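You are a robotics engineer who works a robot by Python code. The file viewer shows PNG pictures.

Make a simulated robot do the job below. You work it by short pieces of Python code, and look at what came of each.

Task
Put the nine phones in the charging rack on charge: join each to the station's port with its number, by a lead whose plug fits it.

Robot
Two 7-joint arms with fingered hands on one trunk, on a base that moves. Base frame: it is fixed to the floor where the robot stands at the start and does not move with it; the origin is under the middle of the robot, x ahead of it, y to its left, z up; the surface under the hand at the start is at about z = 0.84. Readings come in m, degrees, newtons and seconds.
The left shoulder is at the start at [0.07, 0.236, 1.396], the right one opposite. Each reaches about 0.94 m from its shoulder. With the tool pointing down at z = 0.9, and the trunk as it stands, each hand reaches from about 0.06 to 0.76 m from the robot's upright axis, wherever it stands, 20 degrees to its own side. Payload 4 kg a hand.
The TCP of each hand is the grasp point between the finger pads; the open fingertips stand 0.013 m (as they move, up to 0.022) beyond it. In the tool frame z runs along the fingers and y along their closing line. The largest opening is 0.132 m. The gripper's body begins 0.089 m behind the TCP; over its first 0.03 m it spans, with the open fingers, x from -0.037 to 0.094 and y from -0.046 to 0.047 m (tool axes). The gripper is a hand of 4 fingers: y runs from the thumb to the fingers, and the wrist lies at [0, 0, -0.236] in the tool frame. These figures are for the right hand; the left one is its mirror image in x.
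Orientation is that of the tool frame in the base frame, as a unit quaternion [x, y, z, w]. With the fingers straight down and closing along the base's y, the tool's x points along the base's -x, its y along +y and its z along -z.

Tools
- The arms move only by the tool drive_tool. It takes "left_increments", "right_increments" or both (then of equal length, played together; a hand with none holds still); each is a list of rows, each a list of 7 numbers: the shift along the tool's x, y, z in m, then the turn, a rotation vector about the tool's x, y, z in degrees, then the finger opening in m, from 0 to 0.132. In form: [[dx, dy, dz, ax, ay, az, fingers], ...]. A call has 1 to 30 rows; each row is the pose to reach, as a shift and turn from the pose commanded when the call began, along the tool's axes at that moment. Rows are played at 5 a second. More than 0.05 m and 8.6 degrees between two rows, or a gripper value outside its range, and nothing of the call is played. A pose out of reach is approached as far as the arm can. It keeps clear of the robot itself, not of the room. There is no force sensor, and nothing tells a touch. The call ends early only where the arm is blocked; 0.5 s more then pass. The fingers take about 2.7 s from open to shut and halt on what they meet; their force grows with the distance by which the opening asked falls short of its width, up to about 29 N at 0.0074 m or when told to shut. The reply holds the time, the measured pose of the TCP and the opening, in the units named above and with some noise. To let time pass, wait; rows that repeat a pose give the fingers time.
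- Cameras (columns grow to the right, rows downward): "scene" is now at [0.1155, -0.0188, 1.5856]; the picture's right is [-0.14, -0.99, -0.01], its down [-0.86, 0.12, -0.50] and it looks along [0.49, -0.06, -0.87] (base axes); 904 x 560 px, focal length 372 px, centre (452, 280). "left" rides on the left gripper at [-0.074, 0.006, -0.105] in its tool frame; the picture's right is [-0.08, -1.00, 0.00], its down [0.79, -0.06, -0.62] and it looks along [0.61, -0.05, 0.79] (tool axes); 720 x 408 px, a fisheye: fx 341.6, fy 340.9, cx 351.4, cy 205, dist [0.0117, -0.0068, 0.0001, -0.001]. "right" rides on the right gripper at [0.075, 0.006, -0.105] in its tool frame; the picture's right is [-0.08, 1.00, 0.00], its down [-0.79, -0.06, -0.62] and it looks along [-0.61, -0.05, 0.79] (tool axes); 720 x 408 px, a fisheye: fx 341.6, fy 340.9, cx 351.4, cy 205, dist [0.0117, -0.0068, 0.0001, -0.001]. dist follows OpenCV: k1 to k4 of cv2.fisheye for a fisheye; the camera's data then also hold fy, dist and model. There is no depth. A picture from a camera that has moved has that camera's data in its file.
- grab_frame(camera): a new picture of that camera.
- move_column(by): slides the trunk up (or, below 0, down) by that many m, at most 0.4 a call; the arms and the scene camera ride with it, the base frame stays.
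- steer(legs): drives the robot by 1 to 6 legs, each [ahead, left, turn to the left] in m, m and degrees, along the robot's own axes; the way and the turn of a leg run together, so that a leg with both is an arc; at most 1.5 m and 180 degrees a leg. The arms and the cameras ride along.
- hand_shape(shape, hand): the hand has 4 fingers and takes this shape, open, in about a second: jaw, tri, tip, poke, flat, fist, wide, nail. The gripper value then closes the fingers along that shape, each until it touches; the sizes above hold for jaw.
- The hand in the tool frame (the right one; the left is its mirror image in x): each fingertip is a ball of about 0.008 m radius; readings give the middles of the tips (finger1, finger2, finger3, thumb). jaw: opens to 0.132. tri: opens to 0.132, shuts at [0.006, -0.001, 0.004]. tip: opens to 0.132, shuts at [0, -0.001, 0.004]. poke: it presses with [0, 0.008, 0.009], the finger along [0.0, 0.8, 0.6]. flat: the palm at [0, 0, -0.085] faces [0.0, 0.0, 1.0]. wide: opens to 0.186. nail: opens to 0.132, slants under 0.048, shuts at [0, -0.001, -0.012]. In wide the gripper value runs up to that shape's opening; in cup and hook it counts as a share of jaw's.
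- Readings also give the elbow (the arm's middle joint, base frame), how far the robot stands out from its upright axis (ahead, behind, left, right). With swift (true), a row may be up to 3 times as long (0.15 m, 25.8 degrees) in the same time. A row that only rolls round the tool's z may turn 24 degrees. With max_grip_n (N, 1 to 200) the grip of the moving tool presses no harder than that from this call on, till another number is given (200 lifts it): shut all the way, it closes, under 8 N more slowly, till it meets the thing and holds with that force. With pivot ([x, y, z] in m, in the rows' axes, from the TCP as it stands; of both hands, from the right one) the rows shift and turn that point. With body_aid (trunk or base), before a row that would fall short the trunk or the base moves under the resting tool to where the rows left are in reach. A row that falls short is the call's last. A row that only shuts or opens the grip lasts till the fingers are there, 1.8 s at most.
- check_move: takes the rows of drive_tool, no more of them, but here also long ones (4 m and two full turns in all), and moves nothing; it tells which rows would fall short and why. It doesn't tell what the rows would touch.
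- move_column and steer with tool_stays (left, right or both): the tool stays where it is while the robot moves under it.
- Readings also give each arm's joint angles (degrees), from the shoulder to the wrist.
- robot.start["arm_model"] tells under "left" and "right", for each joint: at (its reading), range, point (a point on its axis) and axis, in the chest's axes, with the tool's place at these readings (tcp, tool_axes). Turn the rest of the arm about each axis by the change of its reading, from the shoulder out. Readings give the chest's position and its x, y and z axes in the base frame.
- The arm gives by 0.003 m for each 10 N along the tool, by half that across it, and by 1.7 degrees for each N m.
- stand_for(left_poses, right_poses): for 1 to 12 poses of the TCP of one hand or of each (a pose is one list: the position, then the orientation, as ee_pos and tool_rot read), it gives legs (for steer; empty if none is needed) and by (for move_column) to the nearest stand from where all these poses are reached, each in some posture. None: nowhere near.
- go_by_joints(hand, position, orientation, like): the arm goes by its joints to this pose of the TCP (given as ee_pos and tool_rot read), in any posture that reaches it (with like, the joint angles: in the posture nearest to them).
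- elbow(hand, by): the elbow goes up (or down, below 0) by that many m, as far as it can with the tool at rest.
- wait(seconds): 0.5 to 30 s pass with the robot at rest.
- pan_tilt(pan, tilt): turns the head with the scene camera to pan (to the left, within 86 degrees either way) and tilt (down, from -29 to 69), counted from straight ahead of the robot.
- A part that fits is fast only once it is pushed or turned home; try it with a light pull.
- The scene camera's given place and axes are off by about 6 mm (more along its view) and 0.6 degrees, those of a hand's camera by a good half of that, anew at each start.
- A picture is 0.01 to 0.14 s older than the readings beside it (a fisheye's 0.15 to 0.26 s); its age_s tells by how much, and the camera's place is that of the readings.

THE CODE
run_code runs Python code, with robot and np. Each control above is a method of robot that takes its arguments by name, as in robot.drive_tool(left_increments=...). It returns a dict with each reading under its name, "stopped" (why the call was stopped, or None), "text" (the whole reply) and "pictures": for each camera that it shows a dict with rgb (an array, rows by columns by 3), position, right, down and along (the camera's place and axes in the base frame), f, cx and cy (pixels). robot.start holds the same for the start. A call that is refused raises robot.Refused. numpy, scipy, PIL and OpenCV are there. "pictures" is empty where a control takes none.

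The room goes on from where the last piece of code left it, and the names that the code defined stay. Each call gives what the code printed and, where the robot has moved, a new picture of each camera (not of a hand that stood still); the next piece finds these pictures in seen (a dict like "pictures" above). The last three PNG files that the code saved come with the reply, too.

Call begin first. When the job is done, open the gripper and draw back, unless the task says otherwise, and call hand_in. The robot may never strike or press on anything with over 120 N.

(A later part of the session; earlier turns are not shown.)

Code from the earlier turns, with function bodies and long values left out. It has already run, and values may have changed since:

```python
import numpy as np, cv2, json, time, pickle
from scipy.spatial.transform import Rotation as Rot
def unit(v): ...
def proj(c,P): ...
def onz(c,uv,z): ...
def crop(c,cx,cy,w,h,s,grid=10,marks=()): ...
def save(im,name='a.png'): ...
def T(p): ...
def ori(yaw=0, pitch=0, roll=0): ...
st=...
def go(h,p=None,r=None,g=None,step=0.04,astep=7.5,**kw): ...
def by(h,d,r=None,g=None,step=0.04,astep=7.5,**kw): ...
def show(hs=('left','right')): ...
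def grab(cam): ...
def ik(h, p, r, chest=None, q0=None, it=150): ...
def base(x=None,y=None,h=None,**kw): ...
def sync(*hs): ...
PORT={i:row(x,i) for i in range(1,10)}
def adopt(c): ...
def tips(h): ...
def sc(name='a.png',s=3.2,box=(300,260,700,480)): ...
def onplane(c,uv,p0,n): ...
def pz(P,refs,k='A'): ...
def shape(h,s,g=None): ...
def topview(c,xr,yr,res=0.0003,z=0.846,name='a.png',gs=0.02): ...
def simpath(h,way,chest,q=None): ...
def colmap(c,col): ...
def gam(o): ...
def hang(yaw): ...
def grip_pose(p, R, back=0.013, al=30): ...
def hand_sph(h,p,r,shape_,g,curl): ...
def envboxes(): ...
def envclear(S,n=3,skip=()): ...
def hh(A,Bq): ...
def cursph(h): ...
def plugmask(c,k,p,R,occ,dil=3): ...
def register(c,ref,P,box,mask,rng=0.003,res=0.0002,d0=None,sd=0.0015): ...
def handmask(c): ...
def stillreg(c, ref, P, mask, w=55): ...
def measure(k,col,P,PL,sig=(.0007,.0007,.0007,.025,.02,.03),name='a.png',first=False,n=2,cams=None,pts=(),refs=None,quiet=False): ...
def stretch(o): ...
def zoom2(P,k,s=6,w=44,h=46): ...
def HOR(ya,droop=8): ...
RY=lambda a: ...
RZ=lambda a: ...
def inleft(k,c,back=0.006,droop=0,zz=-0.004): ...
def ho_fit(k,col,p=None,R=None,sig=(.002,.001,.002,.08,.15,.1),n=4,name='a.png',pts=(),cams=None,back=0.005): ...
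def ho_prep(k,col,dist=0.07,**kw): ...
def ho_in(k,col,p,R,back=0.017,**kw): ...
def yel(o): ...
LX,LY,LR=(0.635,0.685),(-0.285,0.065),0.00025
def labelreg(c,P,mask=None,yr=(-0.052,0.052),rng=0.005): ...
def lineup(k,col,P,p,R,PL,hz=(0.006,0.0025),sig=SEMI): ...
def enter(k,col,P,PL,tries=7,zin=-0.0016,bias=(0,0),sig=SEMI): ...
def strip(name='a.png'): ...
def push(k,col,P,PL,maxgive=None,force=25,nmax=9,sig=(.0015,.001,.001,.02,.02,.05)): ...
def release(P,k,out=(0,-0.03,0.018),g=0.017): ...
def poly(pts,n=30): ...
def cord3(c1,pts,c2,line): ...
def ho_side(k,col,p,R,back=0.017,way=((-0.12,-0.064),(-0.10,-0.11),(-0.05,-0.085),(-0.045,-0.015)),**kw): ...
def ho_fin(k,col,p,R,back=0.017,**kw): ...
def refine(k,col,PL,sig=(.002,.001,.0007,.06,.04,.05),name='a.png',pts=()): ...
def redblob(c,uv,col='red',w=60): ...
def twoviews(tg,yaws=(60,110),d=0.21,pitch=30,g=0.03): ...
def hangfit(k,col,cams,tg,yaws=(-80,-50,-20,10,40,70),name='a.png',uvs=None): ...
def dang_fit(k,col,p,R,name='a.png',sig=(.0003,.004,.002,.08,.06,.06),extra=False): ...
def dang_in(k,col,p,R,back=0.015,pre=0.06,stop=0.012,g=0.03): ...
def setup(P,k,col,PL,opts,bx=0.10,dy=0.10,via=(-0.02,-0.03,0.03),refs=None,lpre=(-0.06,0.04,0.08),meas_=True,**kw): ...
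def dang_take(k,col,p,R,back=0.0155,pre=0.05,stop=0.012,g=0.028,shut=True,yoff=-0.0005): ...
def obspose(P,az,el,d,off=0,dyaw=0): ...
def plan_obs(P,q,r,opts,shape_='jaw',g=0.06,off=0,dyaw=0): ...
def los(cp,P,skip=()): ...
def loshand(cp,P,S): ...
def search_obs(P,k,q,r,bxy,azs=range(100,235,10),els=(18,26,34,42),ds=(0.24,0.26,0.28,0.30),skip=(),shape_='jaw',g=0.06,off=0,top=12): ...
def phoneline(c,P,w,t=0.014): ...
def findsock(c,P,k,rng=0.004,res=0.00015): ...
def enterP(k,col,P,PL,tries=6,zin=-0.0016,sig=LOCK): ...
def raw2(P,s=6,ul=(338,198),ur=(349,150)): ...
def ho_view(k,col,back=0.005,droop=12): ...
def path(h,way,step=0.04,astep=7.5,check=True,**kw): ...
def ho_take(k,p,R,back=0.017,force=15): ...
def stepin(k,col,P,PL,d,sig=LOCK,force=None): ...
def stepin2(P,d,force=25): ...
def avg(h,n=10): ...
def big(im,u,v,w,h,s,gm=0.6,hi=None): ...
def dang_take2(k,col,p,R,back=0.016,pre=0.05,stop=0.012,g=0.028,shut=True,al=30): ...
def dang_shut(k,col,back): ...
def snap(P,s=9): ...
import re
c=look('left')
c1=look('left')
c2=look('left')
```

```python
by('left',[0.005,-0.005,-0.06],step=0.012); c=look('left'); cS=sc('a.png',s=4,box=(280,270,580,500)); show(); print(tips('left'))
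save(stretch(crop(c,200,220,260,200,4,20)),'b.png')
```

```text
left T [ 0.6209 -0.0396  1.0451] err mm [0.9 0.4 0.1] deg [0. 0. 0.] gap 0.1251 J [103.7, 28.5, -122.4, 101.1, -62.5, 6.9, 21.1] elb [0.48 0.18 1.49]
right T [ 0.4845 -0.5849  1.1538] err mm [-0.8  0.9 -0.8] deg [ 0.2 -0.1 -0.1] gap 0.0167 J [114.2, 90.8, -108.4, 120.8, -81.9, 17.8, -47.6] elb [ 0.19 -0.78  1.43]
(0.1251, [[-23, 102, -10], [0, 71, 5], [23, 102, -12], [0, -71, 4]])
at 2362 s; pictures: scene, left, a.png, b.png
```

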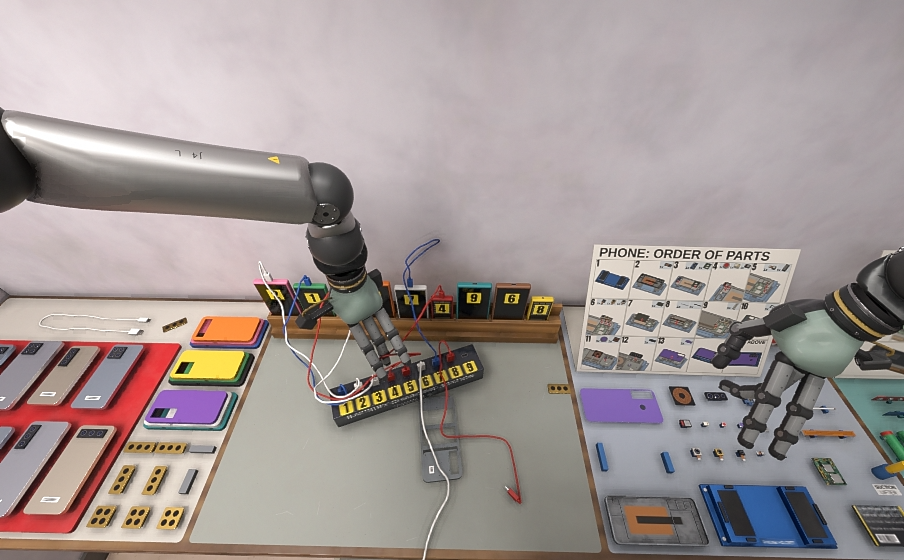

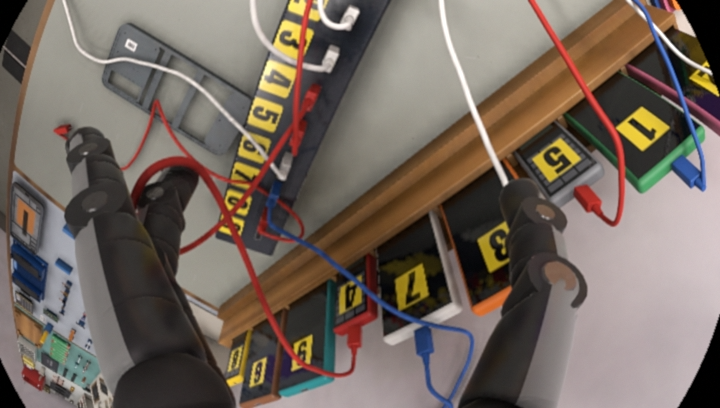

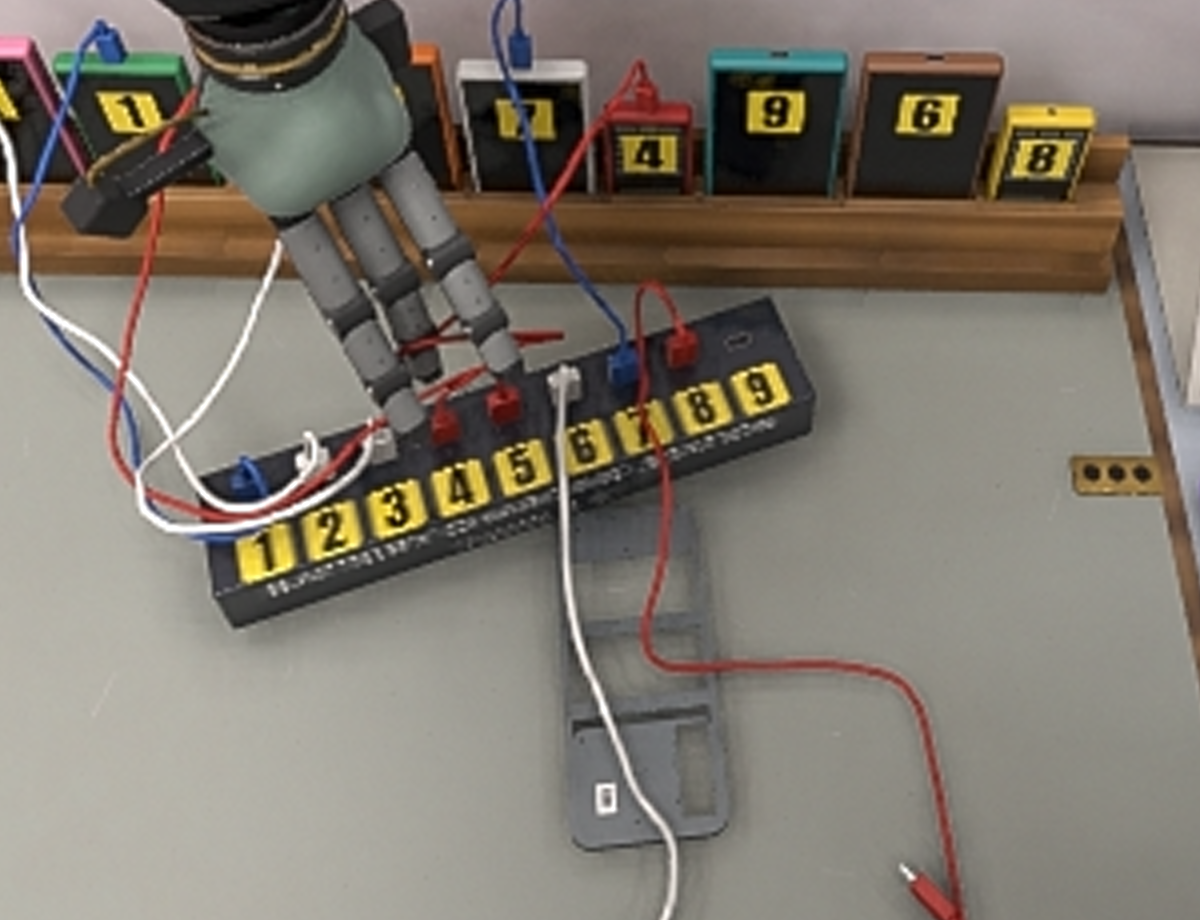

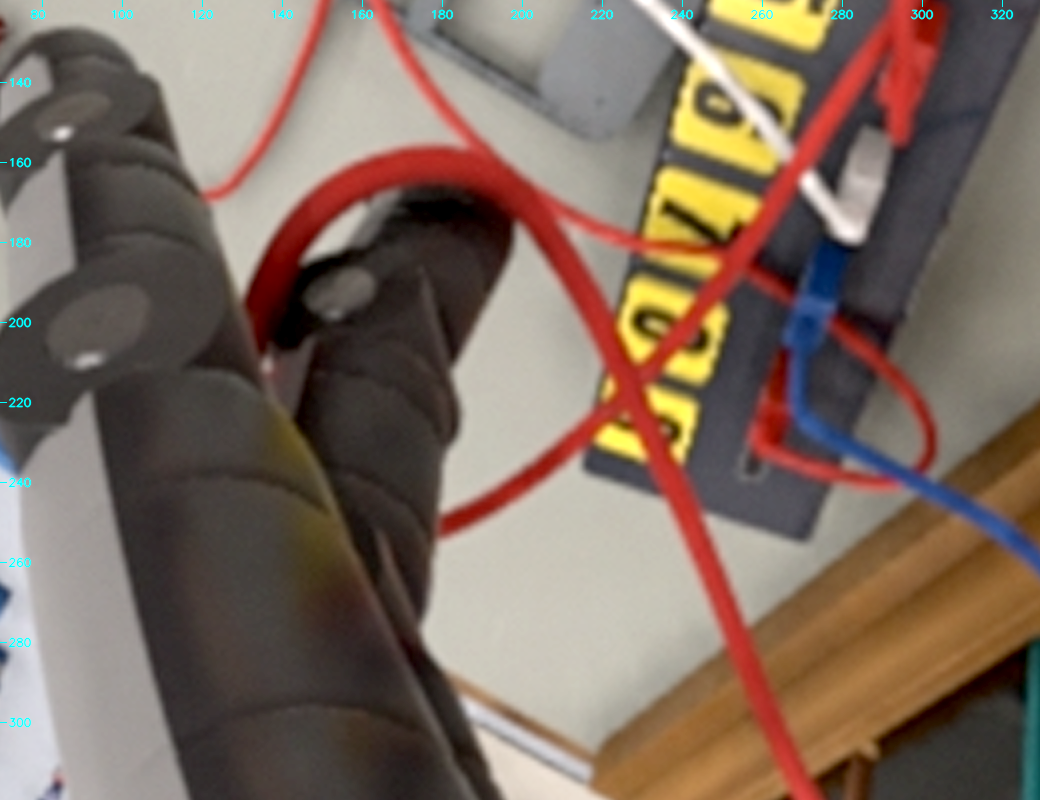

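```python
ims=[]
for d in ([0.006,-0.004,0.012],[0.008,-0.006,0.012],[0.006,-0.006,0.012]):
    by('left',d,step=0.008); c=look('left'); ims.append(stretch(crop(c,200,200,220,200,2,0)))
save(np.hstack(ims),'b.png'); cS=sc('a.png',s=4,box=(280,270,580,500))
```

```text
at 2366 s; pictures: scene, left, b.png, a.png
```

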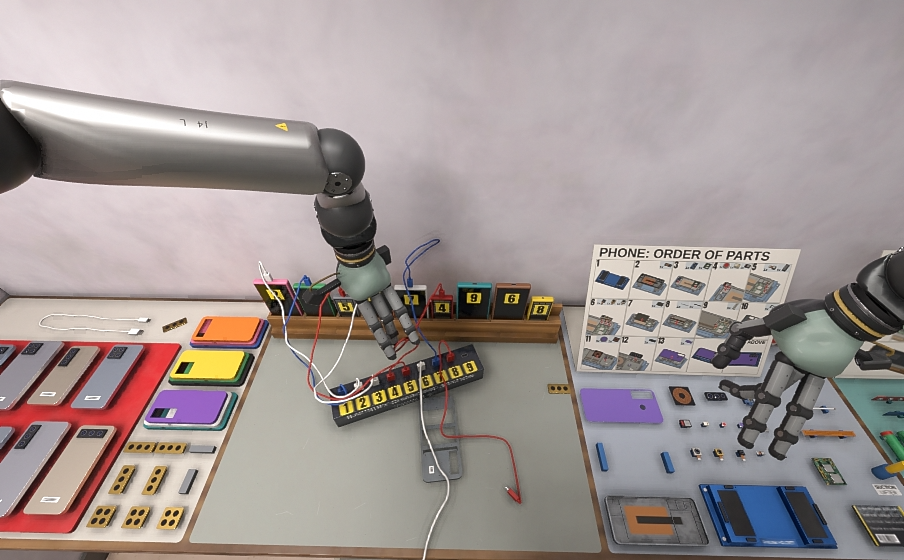

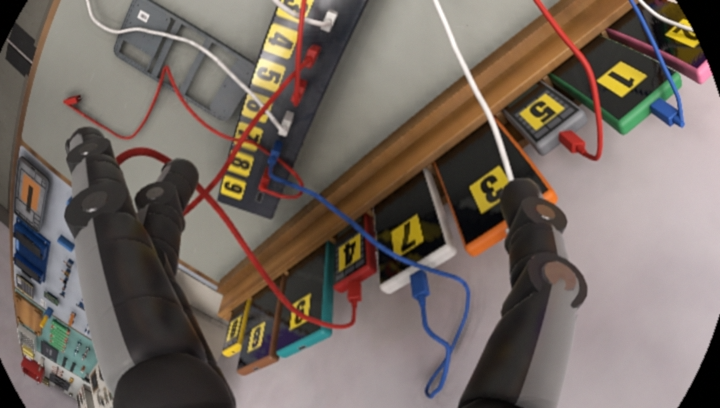

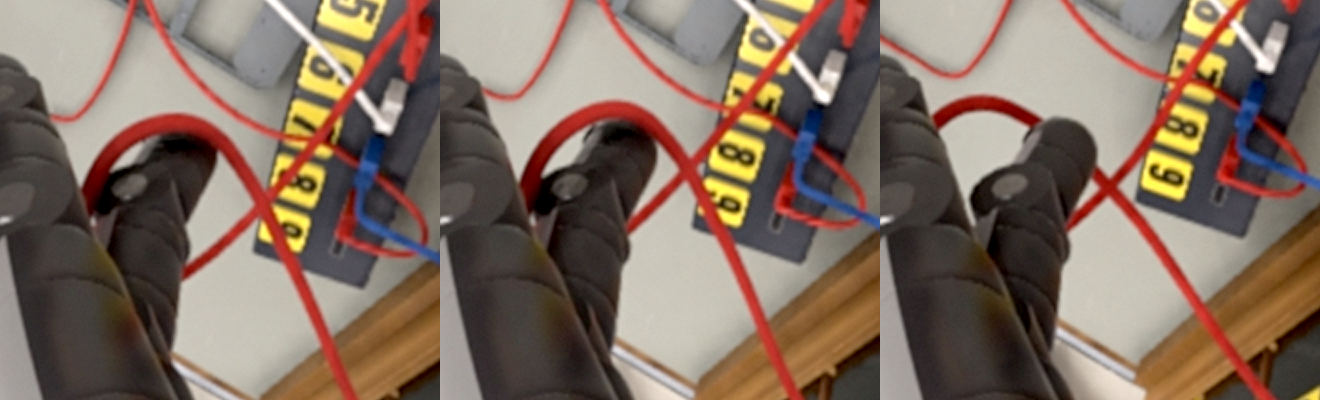

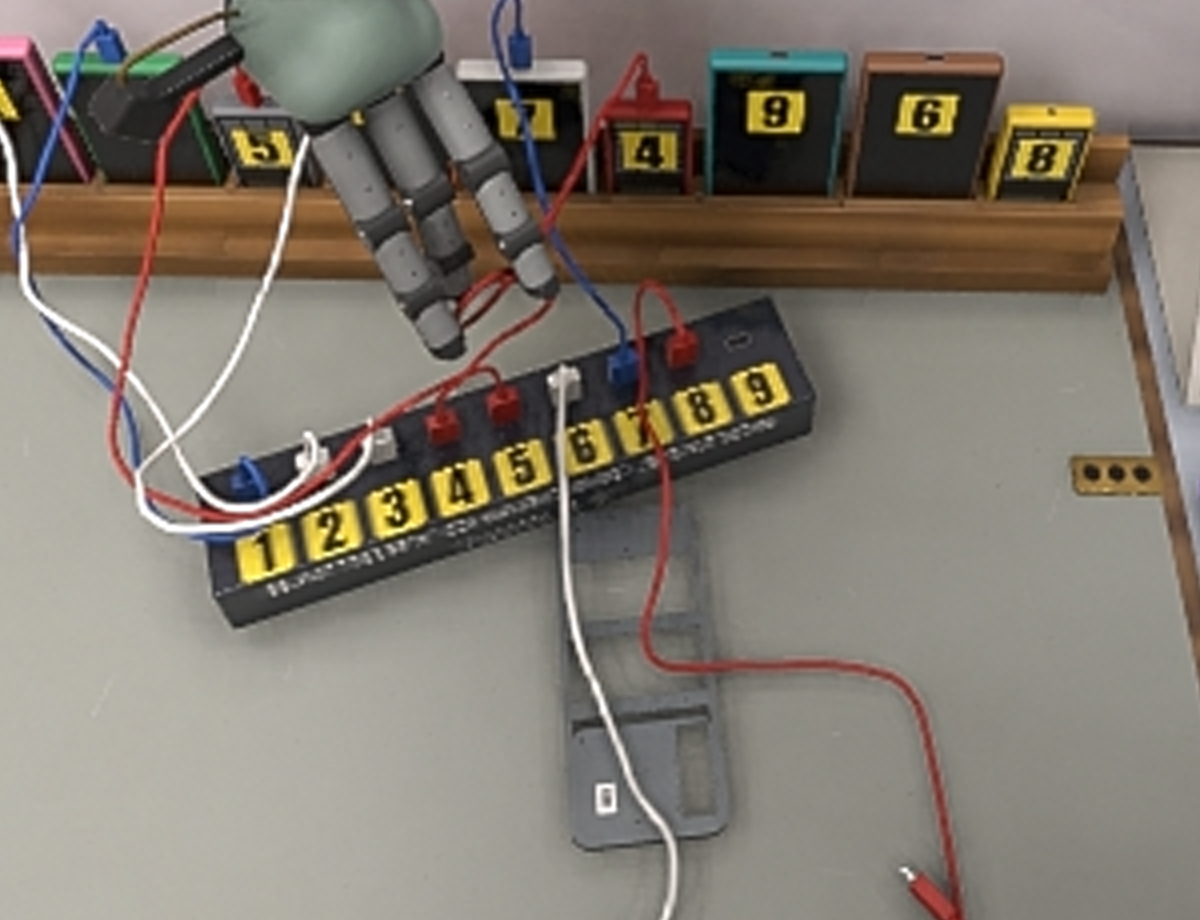

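```python
by('left',[0,0,0.018],step=0.008); c=look('left'); save(stretch(crop(c,200,180,260,200,3,0)),'b.png')
```

```text
at 2368 s; pictures: scene, left, b.png
```

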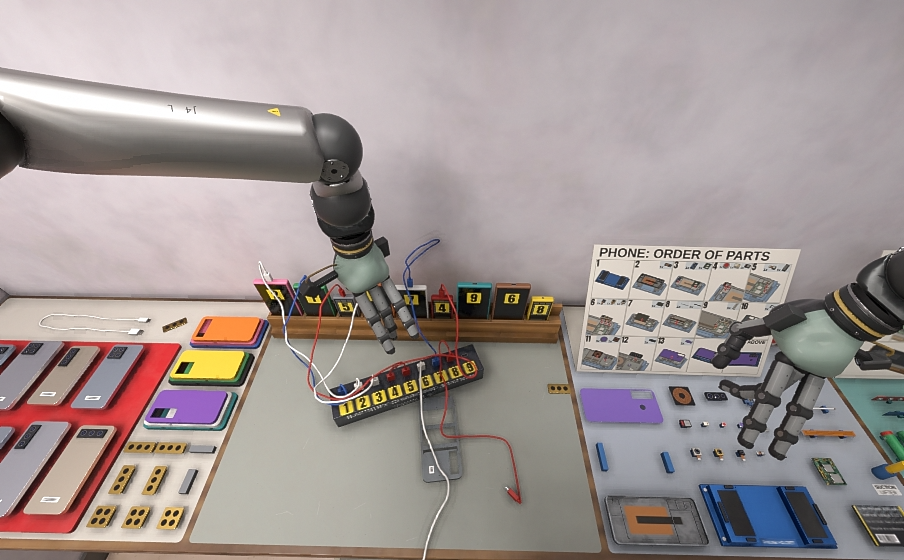

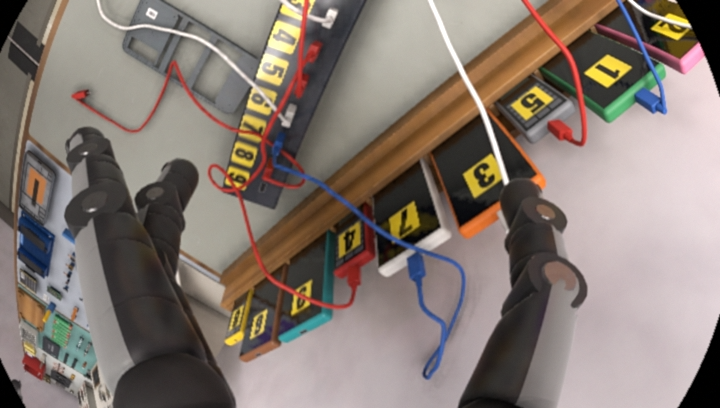

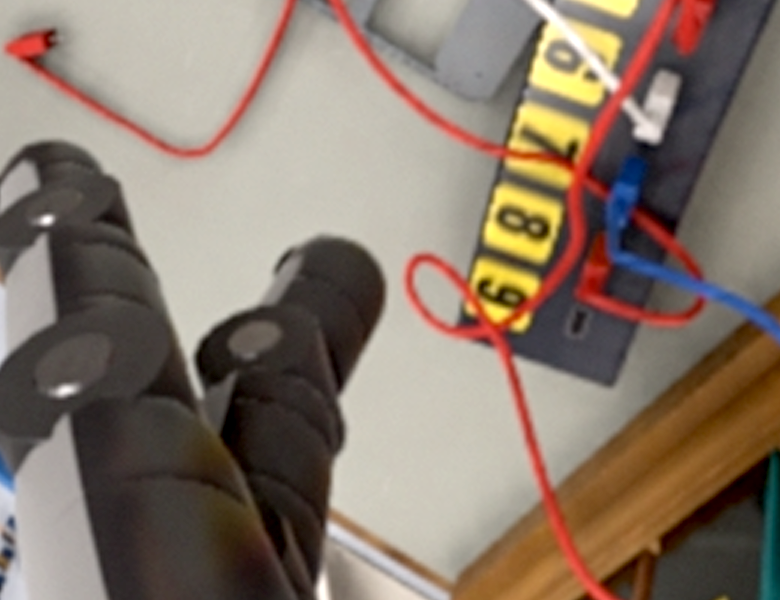

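```python
by('left',[-0.02,0.02,0.05],step=0.015); go('left',[0.50,0.20,1.20],ori(130,0),step=0.03)
cS=grab('scene'); print({n:np.round(PORT[n],4).tolist() for n in PORT})
o1=topview(cS,(0.50,0.76),(-0.33,0.12),res=0.0005,z=0.888,name='a.png')
o2=topview(cS,(0.38,0.70),(-0.33,0.0),res=0.0005,z=0.848,name='b.png')
import glob
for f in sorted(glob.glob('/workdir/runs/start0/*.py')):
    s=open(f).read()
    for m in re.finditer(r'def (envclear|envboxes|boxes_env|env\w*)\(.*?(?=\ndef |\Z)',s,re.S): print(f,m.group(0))
```

```text
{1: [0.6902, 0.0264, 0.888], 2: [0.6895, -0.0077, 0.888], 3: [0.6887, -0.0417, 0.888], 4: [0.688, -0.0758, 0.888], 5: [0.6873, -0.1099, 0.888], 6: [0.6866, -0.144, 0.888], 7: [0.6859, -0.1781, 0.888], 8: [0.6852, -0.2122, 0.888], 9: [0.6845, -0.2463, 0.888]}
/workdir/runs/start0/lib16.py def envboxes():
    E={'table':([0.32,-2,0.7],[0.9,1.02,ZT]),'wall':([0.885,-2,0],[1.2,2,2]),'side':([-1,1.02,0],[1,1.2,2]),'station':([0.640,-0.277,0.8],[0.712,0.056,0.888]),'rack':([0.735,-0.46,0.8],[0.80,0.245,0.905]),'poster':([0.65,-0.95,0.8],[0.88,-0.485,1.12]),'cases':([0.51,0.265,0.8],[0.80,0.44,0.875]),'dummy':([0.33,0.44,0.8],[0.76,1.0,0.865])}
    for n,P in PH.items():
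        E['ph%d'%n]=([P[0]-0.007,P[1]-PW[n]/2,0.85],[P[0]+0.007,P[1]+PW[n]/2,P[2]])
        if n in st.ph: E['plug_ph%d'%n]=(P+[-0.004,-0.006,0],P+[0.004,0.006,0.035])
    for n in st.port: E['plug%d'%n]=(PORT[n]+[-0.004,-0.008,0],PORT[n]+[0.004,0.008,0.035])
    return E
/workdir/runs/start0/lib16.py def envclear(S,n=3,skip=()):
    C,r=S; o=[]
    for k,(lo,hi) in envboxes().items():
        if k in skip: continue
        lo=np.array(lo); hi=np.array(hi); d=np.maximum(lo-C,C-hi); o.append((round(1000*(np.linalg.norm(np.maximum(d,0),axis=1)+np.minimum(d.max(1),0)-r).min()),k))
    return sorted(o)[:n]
at 2373 s; pictures: scene, left, a.png, b.png
```

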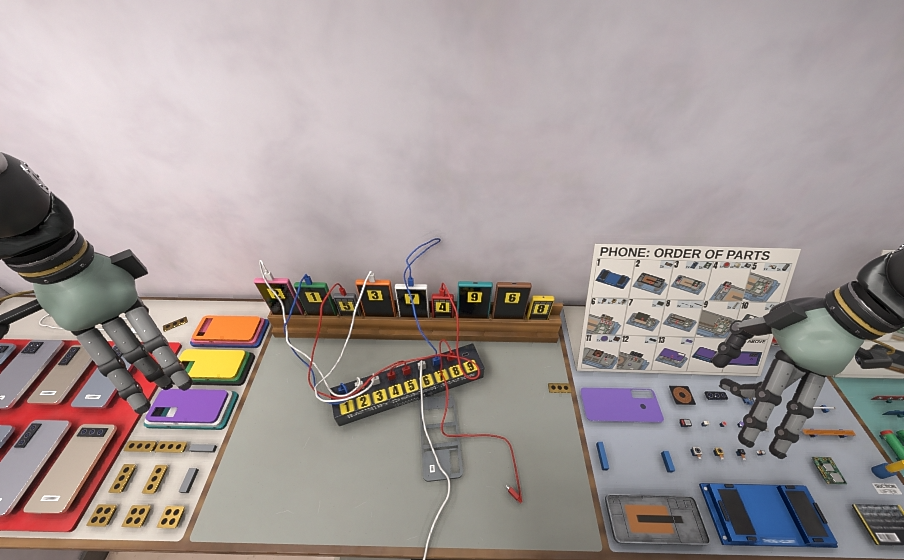

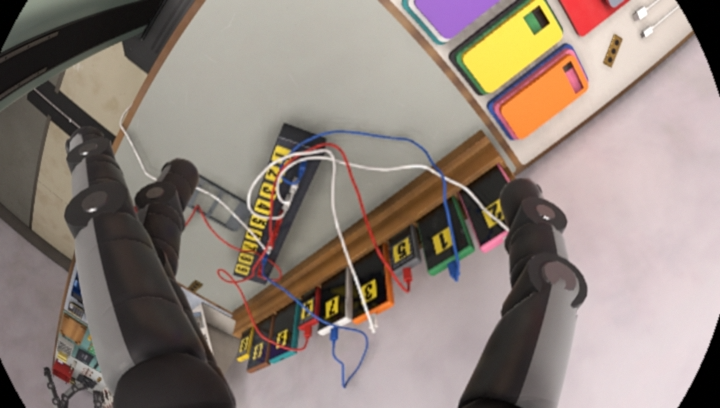

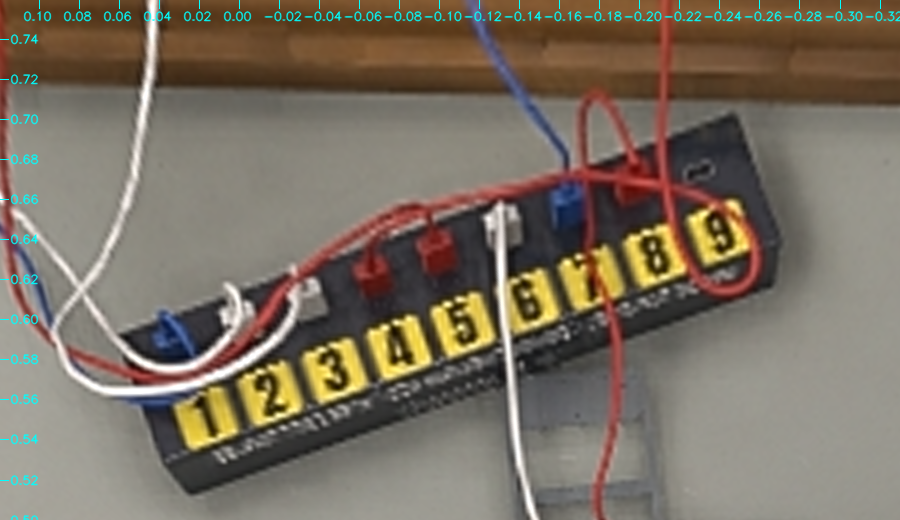

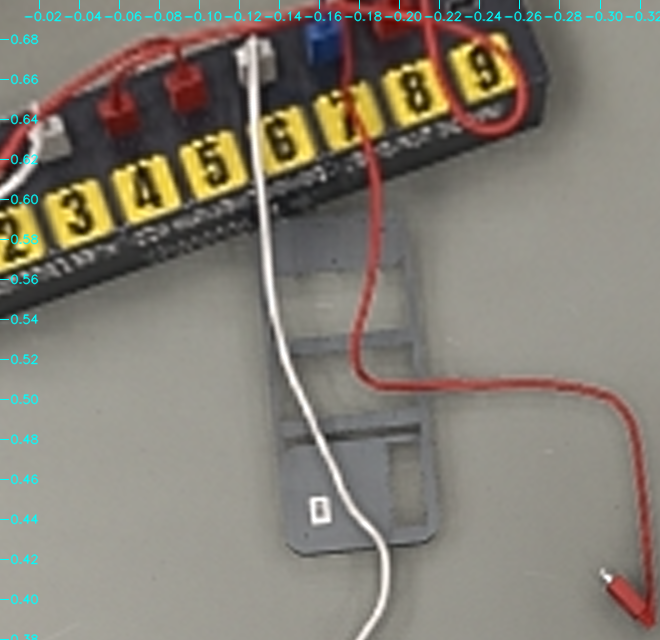

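```python
src=r'''
def stfit(c,a0=0,da=4,rng=0.03,ctr=None,mask=None):
    # pose of the label strip: returns shift of its middle and its turn, against the first place
    m0=np.array([(LX[0]+LX[1])/2,(LY[0]+LY[1])/2]); ctr=m0 if ctr is None else np.asarray(ctr); res=0.0005
    t=cv2.resize(st.lab,None,fx=LR/res,fy=LR/res,interpolation=cv2.INTER_AREA); H,W=t.shape; n=int(rng/res); best=(-1,)
    I,J=np.mgrid[:H+2*n,:W+2*n]; dx=(H/2+n-I-0.5)*res; dy=(W/2+n-J-0.5)*res
    for a in np.arange(a0-da,a0+da+0.01,0.25):
        ca,sa=np.cos(np.radians(a)),np.sin(np.radians(a)); Pw=np.stack([ctr[0]+ca*dx-sa*dy,ctr[1]+sa*dx+ca*dy,np.full(dx.shape,0.888)],-1)
        uv=proj(c,Pw.reshape(-1,3)).reshape(dx.shape+(2,)).astype(np.float32); o=yel(cv2.remap(c['rgb'],uv[...,0],uv[...,1],cv2.INTER_LINEAR))
        s=cv2.matchTemplate(o,t.astype(np.float32),cv2.TM_CCOEFF_NORMED); i,j=np.unravel_index(s.argmax(),s.shape)
        if s[i,j]>best[0]: ex,ey=(n-i)*res,(n-j)*res; best=(float(s[i,j]),ctr+[ca*ex-sa*ey,sa*ex+ca*ey]-m0,a)
    return best
'''
exec(src); open('/workdir/runs/start0/lib23.py','w').write(src)
print('now',stfit(cS,20,4,0.04,(0.60,-0.11)))
c0=robot.start['pictures']['scene']; print(c0.keys(), cS.keys())
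for uv in [(483,366.7),(482,341.3),(338,367.5)]: print('before',onz(cS,np.array(uv),0.888))
print(st.lab.shape)
for roll in (-30,30):
    r_=ori(110,0,roll); print(roll,T(r_.apply([0,0,1])),T(r_.apply([0,1,0])))
```

```text
now (0.7278040647506714, array([-0.0593, -0.0019]), np.float64(21.0))
dict_keys(['position', 'right', 'down', 'along', 'f', 'cx', 'cy', 'age_s', 'rgb']) dict_keys(['position', 'right', 'down', 'along', 'f', 'cx', 'cy', 'age_s', 'rgb', 'name', 'tool', 'tips'])
before [ 0.6419 -0.2684  0.888 ]
before [ 0.7079 -0.2699  0.888 ]
before [0.6408 0.0528 0.888 ]
(201, 1400)
-30 [ 0.4698  0.171  -0.866 ] [-0.8138 -0.2962 -0.5   ]
30 [-0.4698 -0.171  -0.866 ] [-0.8138 -0.2962  0.5   ]
at 2373 s; pictures: none, as the robot has not moved
```

```python
def stclear(S,sh,a):
    m0=np.array([(LX[0]+LX[1])/2,(LY[0]+LY[1])/2,0]); Rz=Rot.from_euler('z',-a,degrees=True)
    C=Rz.apply(S[0]-m0-[sh[0],sh[1],0])+m0
    return [e for e in envclear((C,S[1]),30) if e[1] in('station','table') or e[1].startswith('plug') and 'ph' not in e[1]][:4]
FL=np.array([0.531,0.037]); u=unit(np.array([0.106,-0.308])); nrm=np.array([-u[1],u[0]]); print(nrm)
Cp=FL+0.095*u; rp=ori(110,0,-30)
for back in (0.03,0.016):
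    qp=np.r_[Cp-back*nrm,0.868]; print(qp,stclear(hand_sph('left',qp,rp,'jaw',0.0,None),(-0.059,-0.002),20))
qp=np.r_[Cp-0.045*nrm,0.868]; print(ik('left',qp,rp,it=60)[1:])
shape('left','jaw',0.0); sync('left')
path('left',[([0.44,0.05,1.08],ori(115,0,-15),None),(qp+[-0.03,-0.01,0.07],rp,None)],step=0.03); adopt(look('left')); go('left',qp,rp,step=0.012)
c=look('left'); show(); print(tips('left')); cS=sc('a.png',s=4,box=(280,300,580,520))
```

```text
[0.9456 0.3254]
[ 0.5335 -0.0626  0.868 ] [(2, 'station'), (9, 'table'), (44, 'plug3'), (50, 'plug2')]
[ 0.5468 -0.058   0.868 ] [(-11, 'station'), (9, 'table'), (30, 'plug3'), (37, 'plug2')]
(0.0, 11)
Traceback (most recent call last):
  File "code353", line 11, in <module>
    path('left',[([0.44,0.05,1.08],ori(115,0,-15),None),(qp+[-0.03,-0.01,0.07],rp,None)],step=0.03); adopt(look('left')); go('left',qp,rp,step=0.012)
    ~~~~^^^^^^^^^^^^^^^^^^^^^^^^^^^^^^^^^^^^^^^^^^^^^^^^^^^^^^^^^^^^^^^^^^^^^^^^^^^^^^^^^^^^^^^^^^^
RuntimeError: left hand would fall short: row 1, 2 (row 1: joint 4 at its end (1 is at the shoulder); short by 0.081 m and 8.0 degrees; another posture of the arm reaches the last pose; with body_aid the robot looks for a place from which the rows are in reach)
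left fingertips at the last pose, as now bent (base frame): [[0.444, -0.195, 0.935], [0.443, -0.219, 0.931], [0.447, -0.241, 0.935], [0.454, -0.218, 0.941]]
at 2380 s; pictures: scene, left
```

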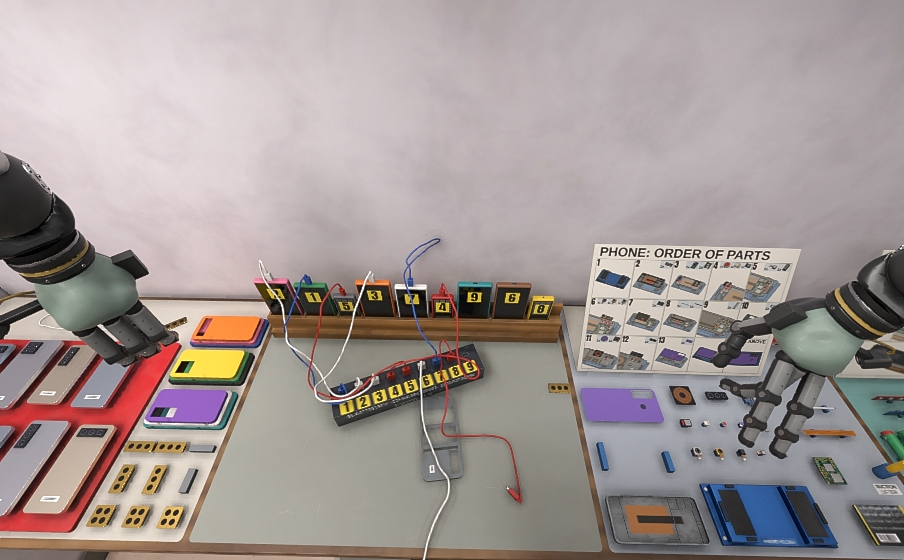

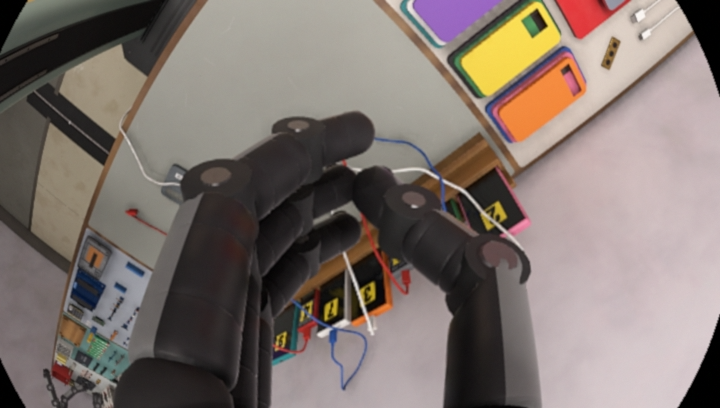

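```python
sync(); print(base(-0.06,-0.16,0,tool_stays='left')); sync()
cS=grab('scene'); print('now',stfit(cS,20,4,0.04,(0.60,-0.11)))
for roll in (-30,-40,-50):
    for z in (0.868,0.874):
        rp=ori(110,0,roll); qp=np.r_[Cp-0.03*nrm,z]; S=hand_sph('left',qp,rp,'jaw',0.0,None); print(roll,z,stclear(S,(-0.059,-0.002),20)[:3],ik('left',qp,rp,it=60)[1:])
rp=ori(110,0,-40); S=hand_sph('left',np.zeros(3),rp,'jaw',0.0,None)
a=S[0][:,:2]@nrm+S[1]; i=np.argsort(-a)[:8]; print(np.round(np.c_[a[i],S[0][i,2],S[1][i]],3))
```

```text
[-0.061  -0.1603 -0.1   ]
now (0.6773151159286499, array([-0.0594, -0.003 ]), np.float64(20.75))
-30 0.868 [(2, 'station'), (9, 'table'), (44, 'plug3')] (0.0, 24)
-30 0.874 [(3, 'station'), (15, 'table'), (44, 'plug3')] (0.0, 23)
-40 0.868 [(5, 'station'), (8, 'table'), (50, 'plug3')] (0.0, 23)
-40 0.874 [(5, 'station'), (14, 'table'), (50, 'plug3')] (0.0, 21)
-50 0.868 [(6, 'station'), (8, 'table'), (52, 'plug3')] (0.0, 24)
-50 0.874 [(6, 'station'), (14, 'table'), (51, 'plug3')] (0.0, 21)
[[0.021 0.003 0.01 ]
 [0.021 0.009 0.01 ]
 [0.021 0.015 0.01 ]
 [0.021 0.022 0.01 ]
 [0.021 0.028 0.01 ]
 [0.021 0.028 0.01 ]
 [0.02  0.038 0.01 ]
 [0.019 0.047 0.01 ]]
at 2385 s; pictures: scene, right, left
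```

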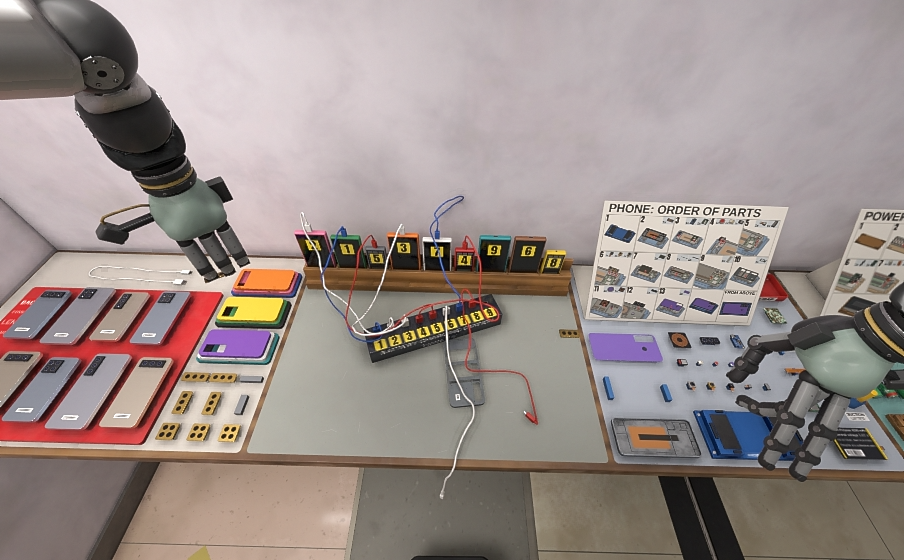

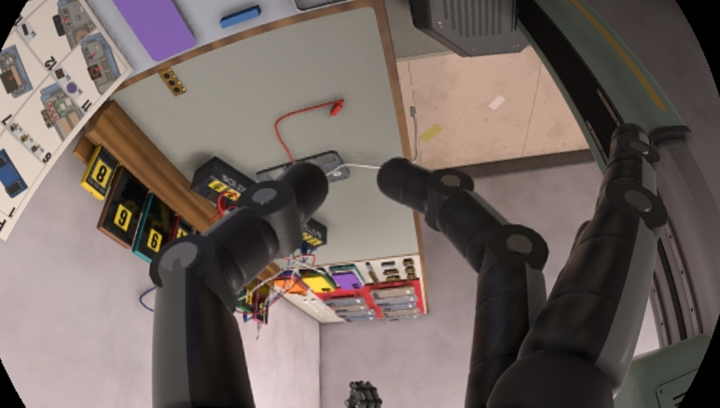

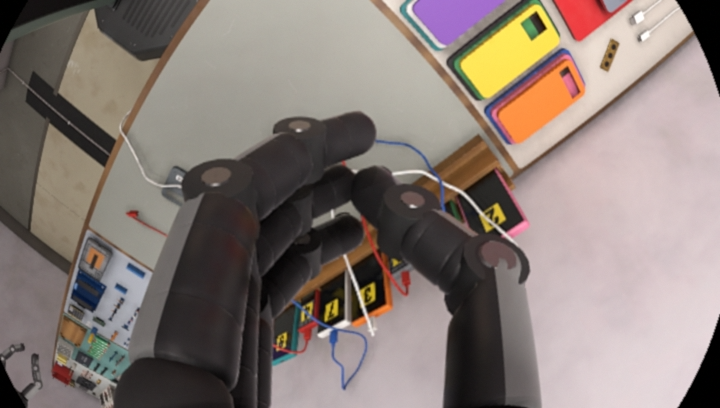

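```python
rp=ori(110,0,-48); qp=np.r_[Cp-0.045*nrm,0.869]; sync('left')
path('left',[([0.46,0.05,1.08],ori(115,0,-20),None),(qp+[-0.03,-0.01,0.07],rp,None)],step=0.03); adopt(look('left')); go('left',qp,rp,step=0.012)
c=look('left'); show(); print(tips('left')); cS=sc('a.png',s=4,box=(300,260,600,480))
```

```text
left T [ 0.5221 -0.0668  0.8694] err mm [2.8 0.7 0.4] deg [-0.3 -0.6 -0. ] gap 0.0001 J [71.7, -1.0, -130.8, 79.8, -67.1, -59.3, 26.0] elb [0.33 0.05 1.3 ]
right T [ 0.3247 -0.5398  1.1547] err mm [ 0.4  1.5 -1.7] deg [-0.   0.  -0.2] gap 0.0167 J [115.4, 96.7, -107.1, 124.9, -84.1, 17.5, -49.3] elb [ 0.   -0.74  1.41]
(0.0001, [[-24, 2, 4], [0, 6, 5], [23, 1, 4], [0, -8, 3]])
at 2392 s; pictures: scene, left, a.png
```

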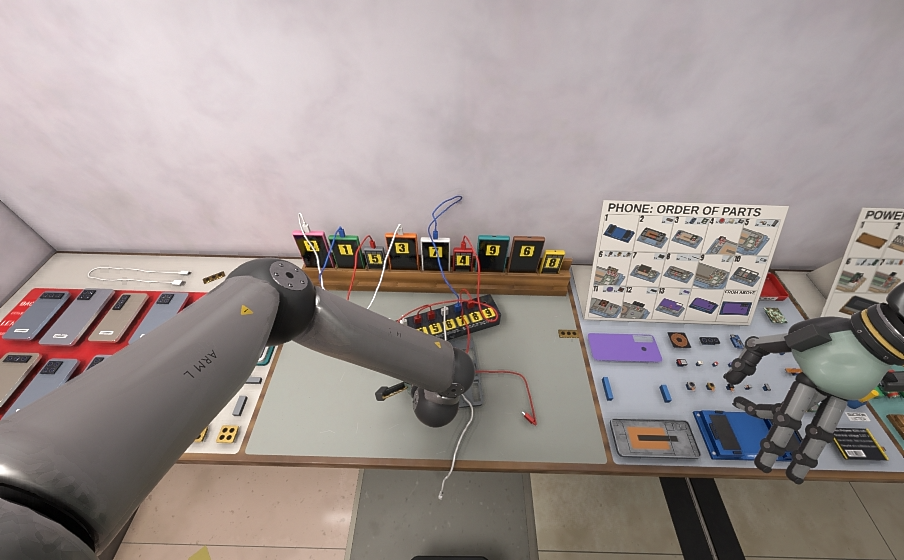

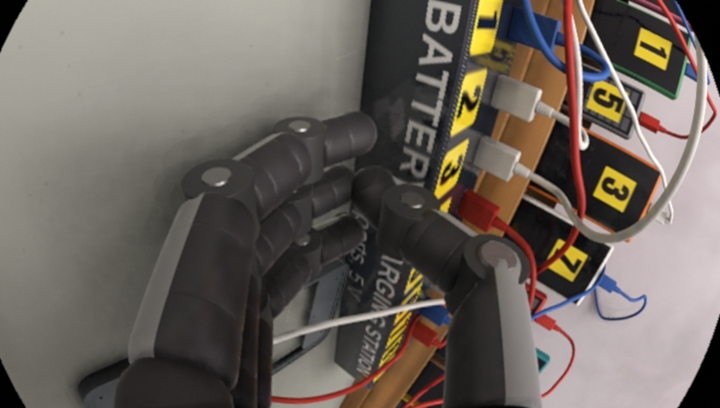

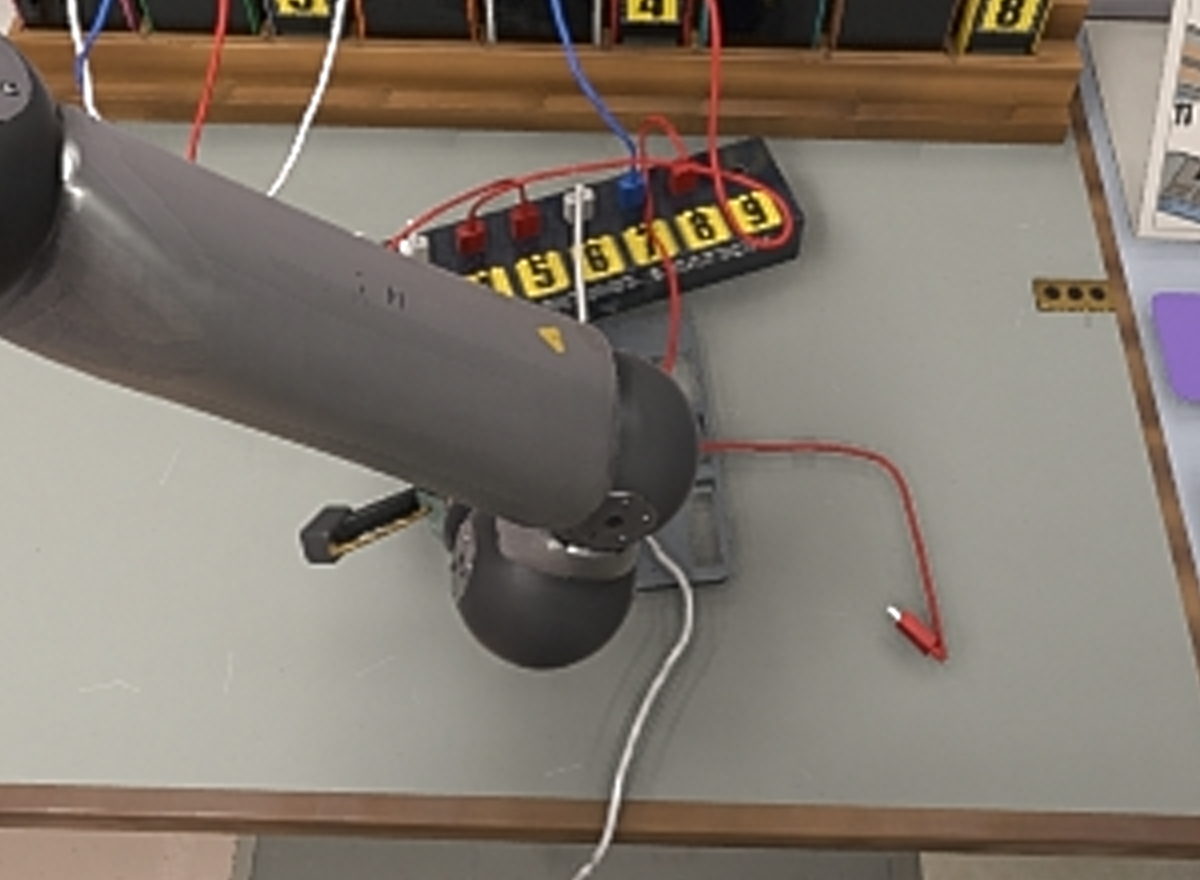

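```python
hd=np.radians(17)
by('left',0.05*np.array([np.cos(hd),np.sin(hd),0]),ori(107,0,-48),step=0.004,max_grip_n=25)
c=look('left'); show(); print(tips('left')); cS=sc('a.png',s=4,box=(300,260,600,480)); print('now',stfit(cS,14,8,0.04,(0.62,-0.11)))
```

```text
left T [ 0.5683 -0.0533  0.8698] err mm [ 1.1 -0.4  0.8] deg [-0.3 -0.3  0.1] gap 0.0001 J [71.4, 7.5, -125.7, 78.6, -49.3, -61.0, 0.2] elb [0.33 0.09 1.3 ]
right T [ 0.3245 -0.54    1.1548] err mm [ 0.1  1.3 -1.6] deg [-0.   0.  -0.2] gap 0.0167 J [115.5, 96.6, -107.1, 124.6, -84.2, 17.6, -49.4] elb [ 0.   -0.74  1.41]
(0.0001, [[-23, 0, 4], [0, 7, 8], [24, -2, 4], [0, -5, 2]])
now (0.37457314133644104, array([-0.0301, -0.0282]), np.float64(9.75))
at 2396 s; pictures: scene, left, a.png
```

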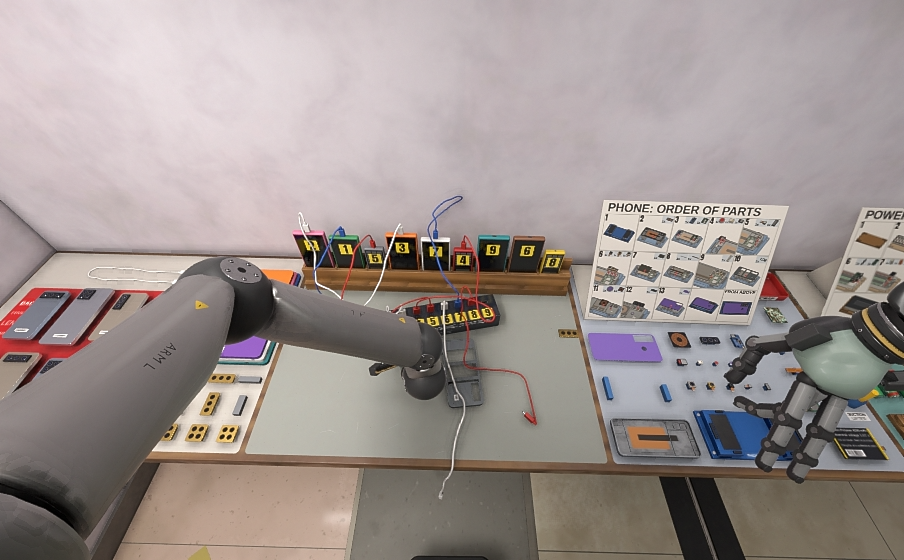

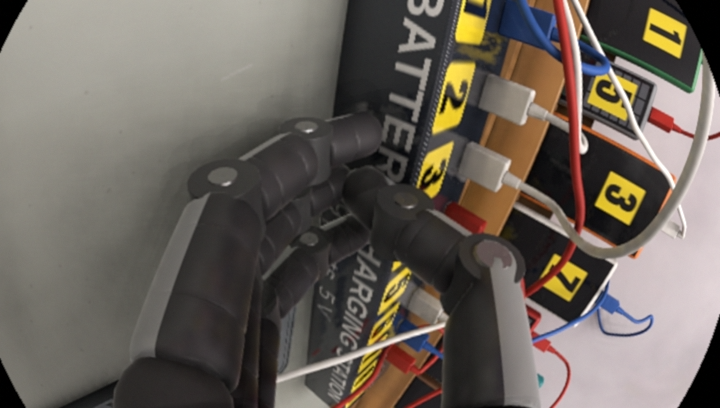

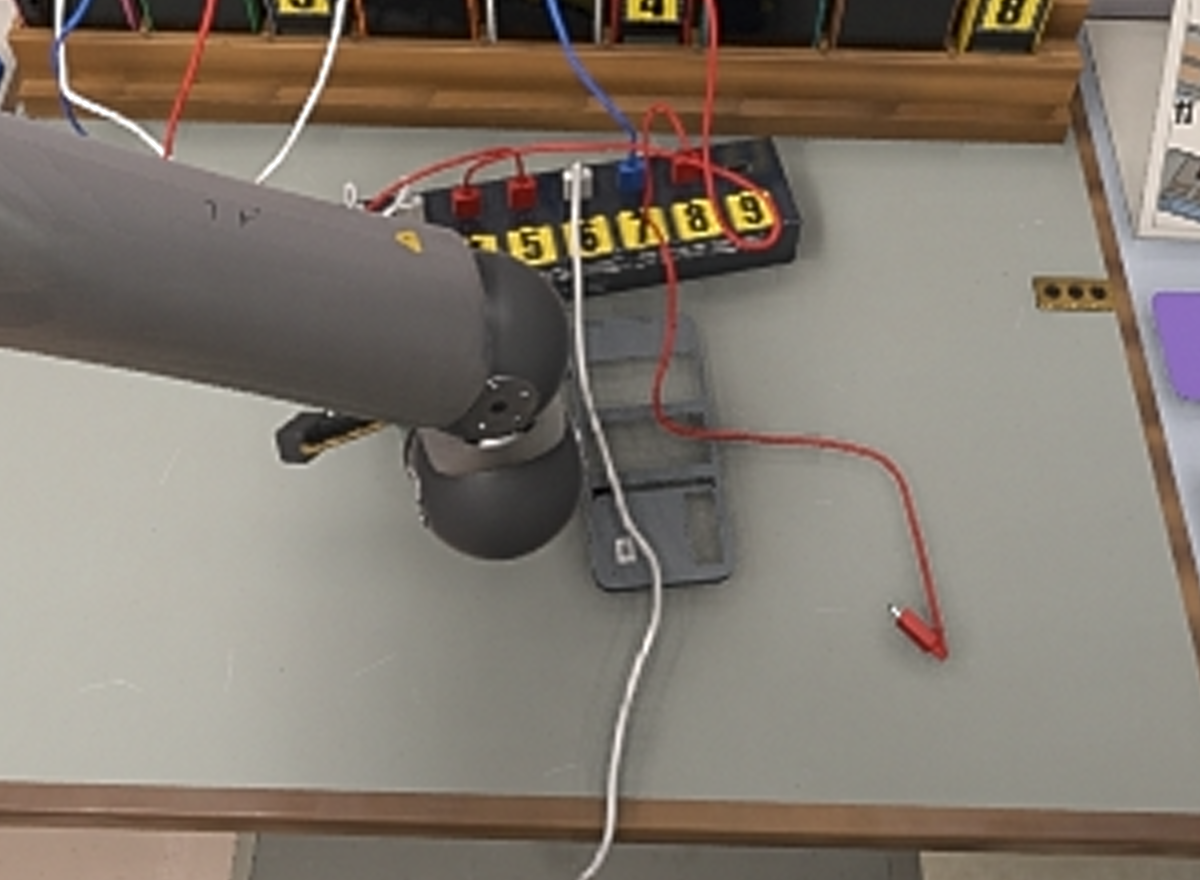

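```python
hd=np.radians(3)
by('left',0.028*np.array([np.cos(hd),np.sin(hd),0]),ori(98,0,-48),step=0.004,astep=1.5)
c=look('left'); show(); cS=sc('a.png',s=4,box=(300,260,600,480)); print('now',stfit(cS,3,6,0.016,(0.655,-0.11)))
```

```text
left T [ 0.5982 -0.0518  0.869 ] err mm [ 3.  -0.4  0. ] deg [ 0.  -0.5 -0.2] gap 0.0001 J [73.1, 12.9, -128.9, 80.1, -27.4, -57.6, -23.9] elb [0.33 0.13 1.31]
right T [ 0.3245 -0.5399  1.1548] err mm [ 0.2  1.4 -1.6] deg [-0.   0.  -0.2] gap 0.0167 J [115.3, 96.5, -107.2, 124.4, -84.1, 17.5, -49.6] elb [ 0.   -0.74  1.41]
now (0.5495514869689941, array([-0.0176,  0.0081]), np.float64(4.0))
at 2398 s; pictures: scene, left, a.png
```

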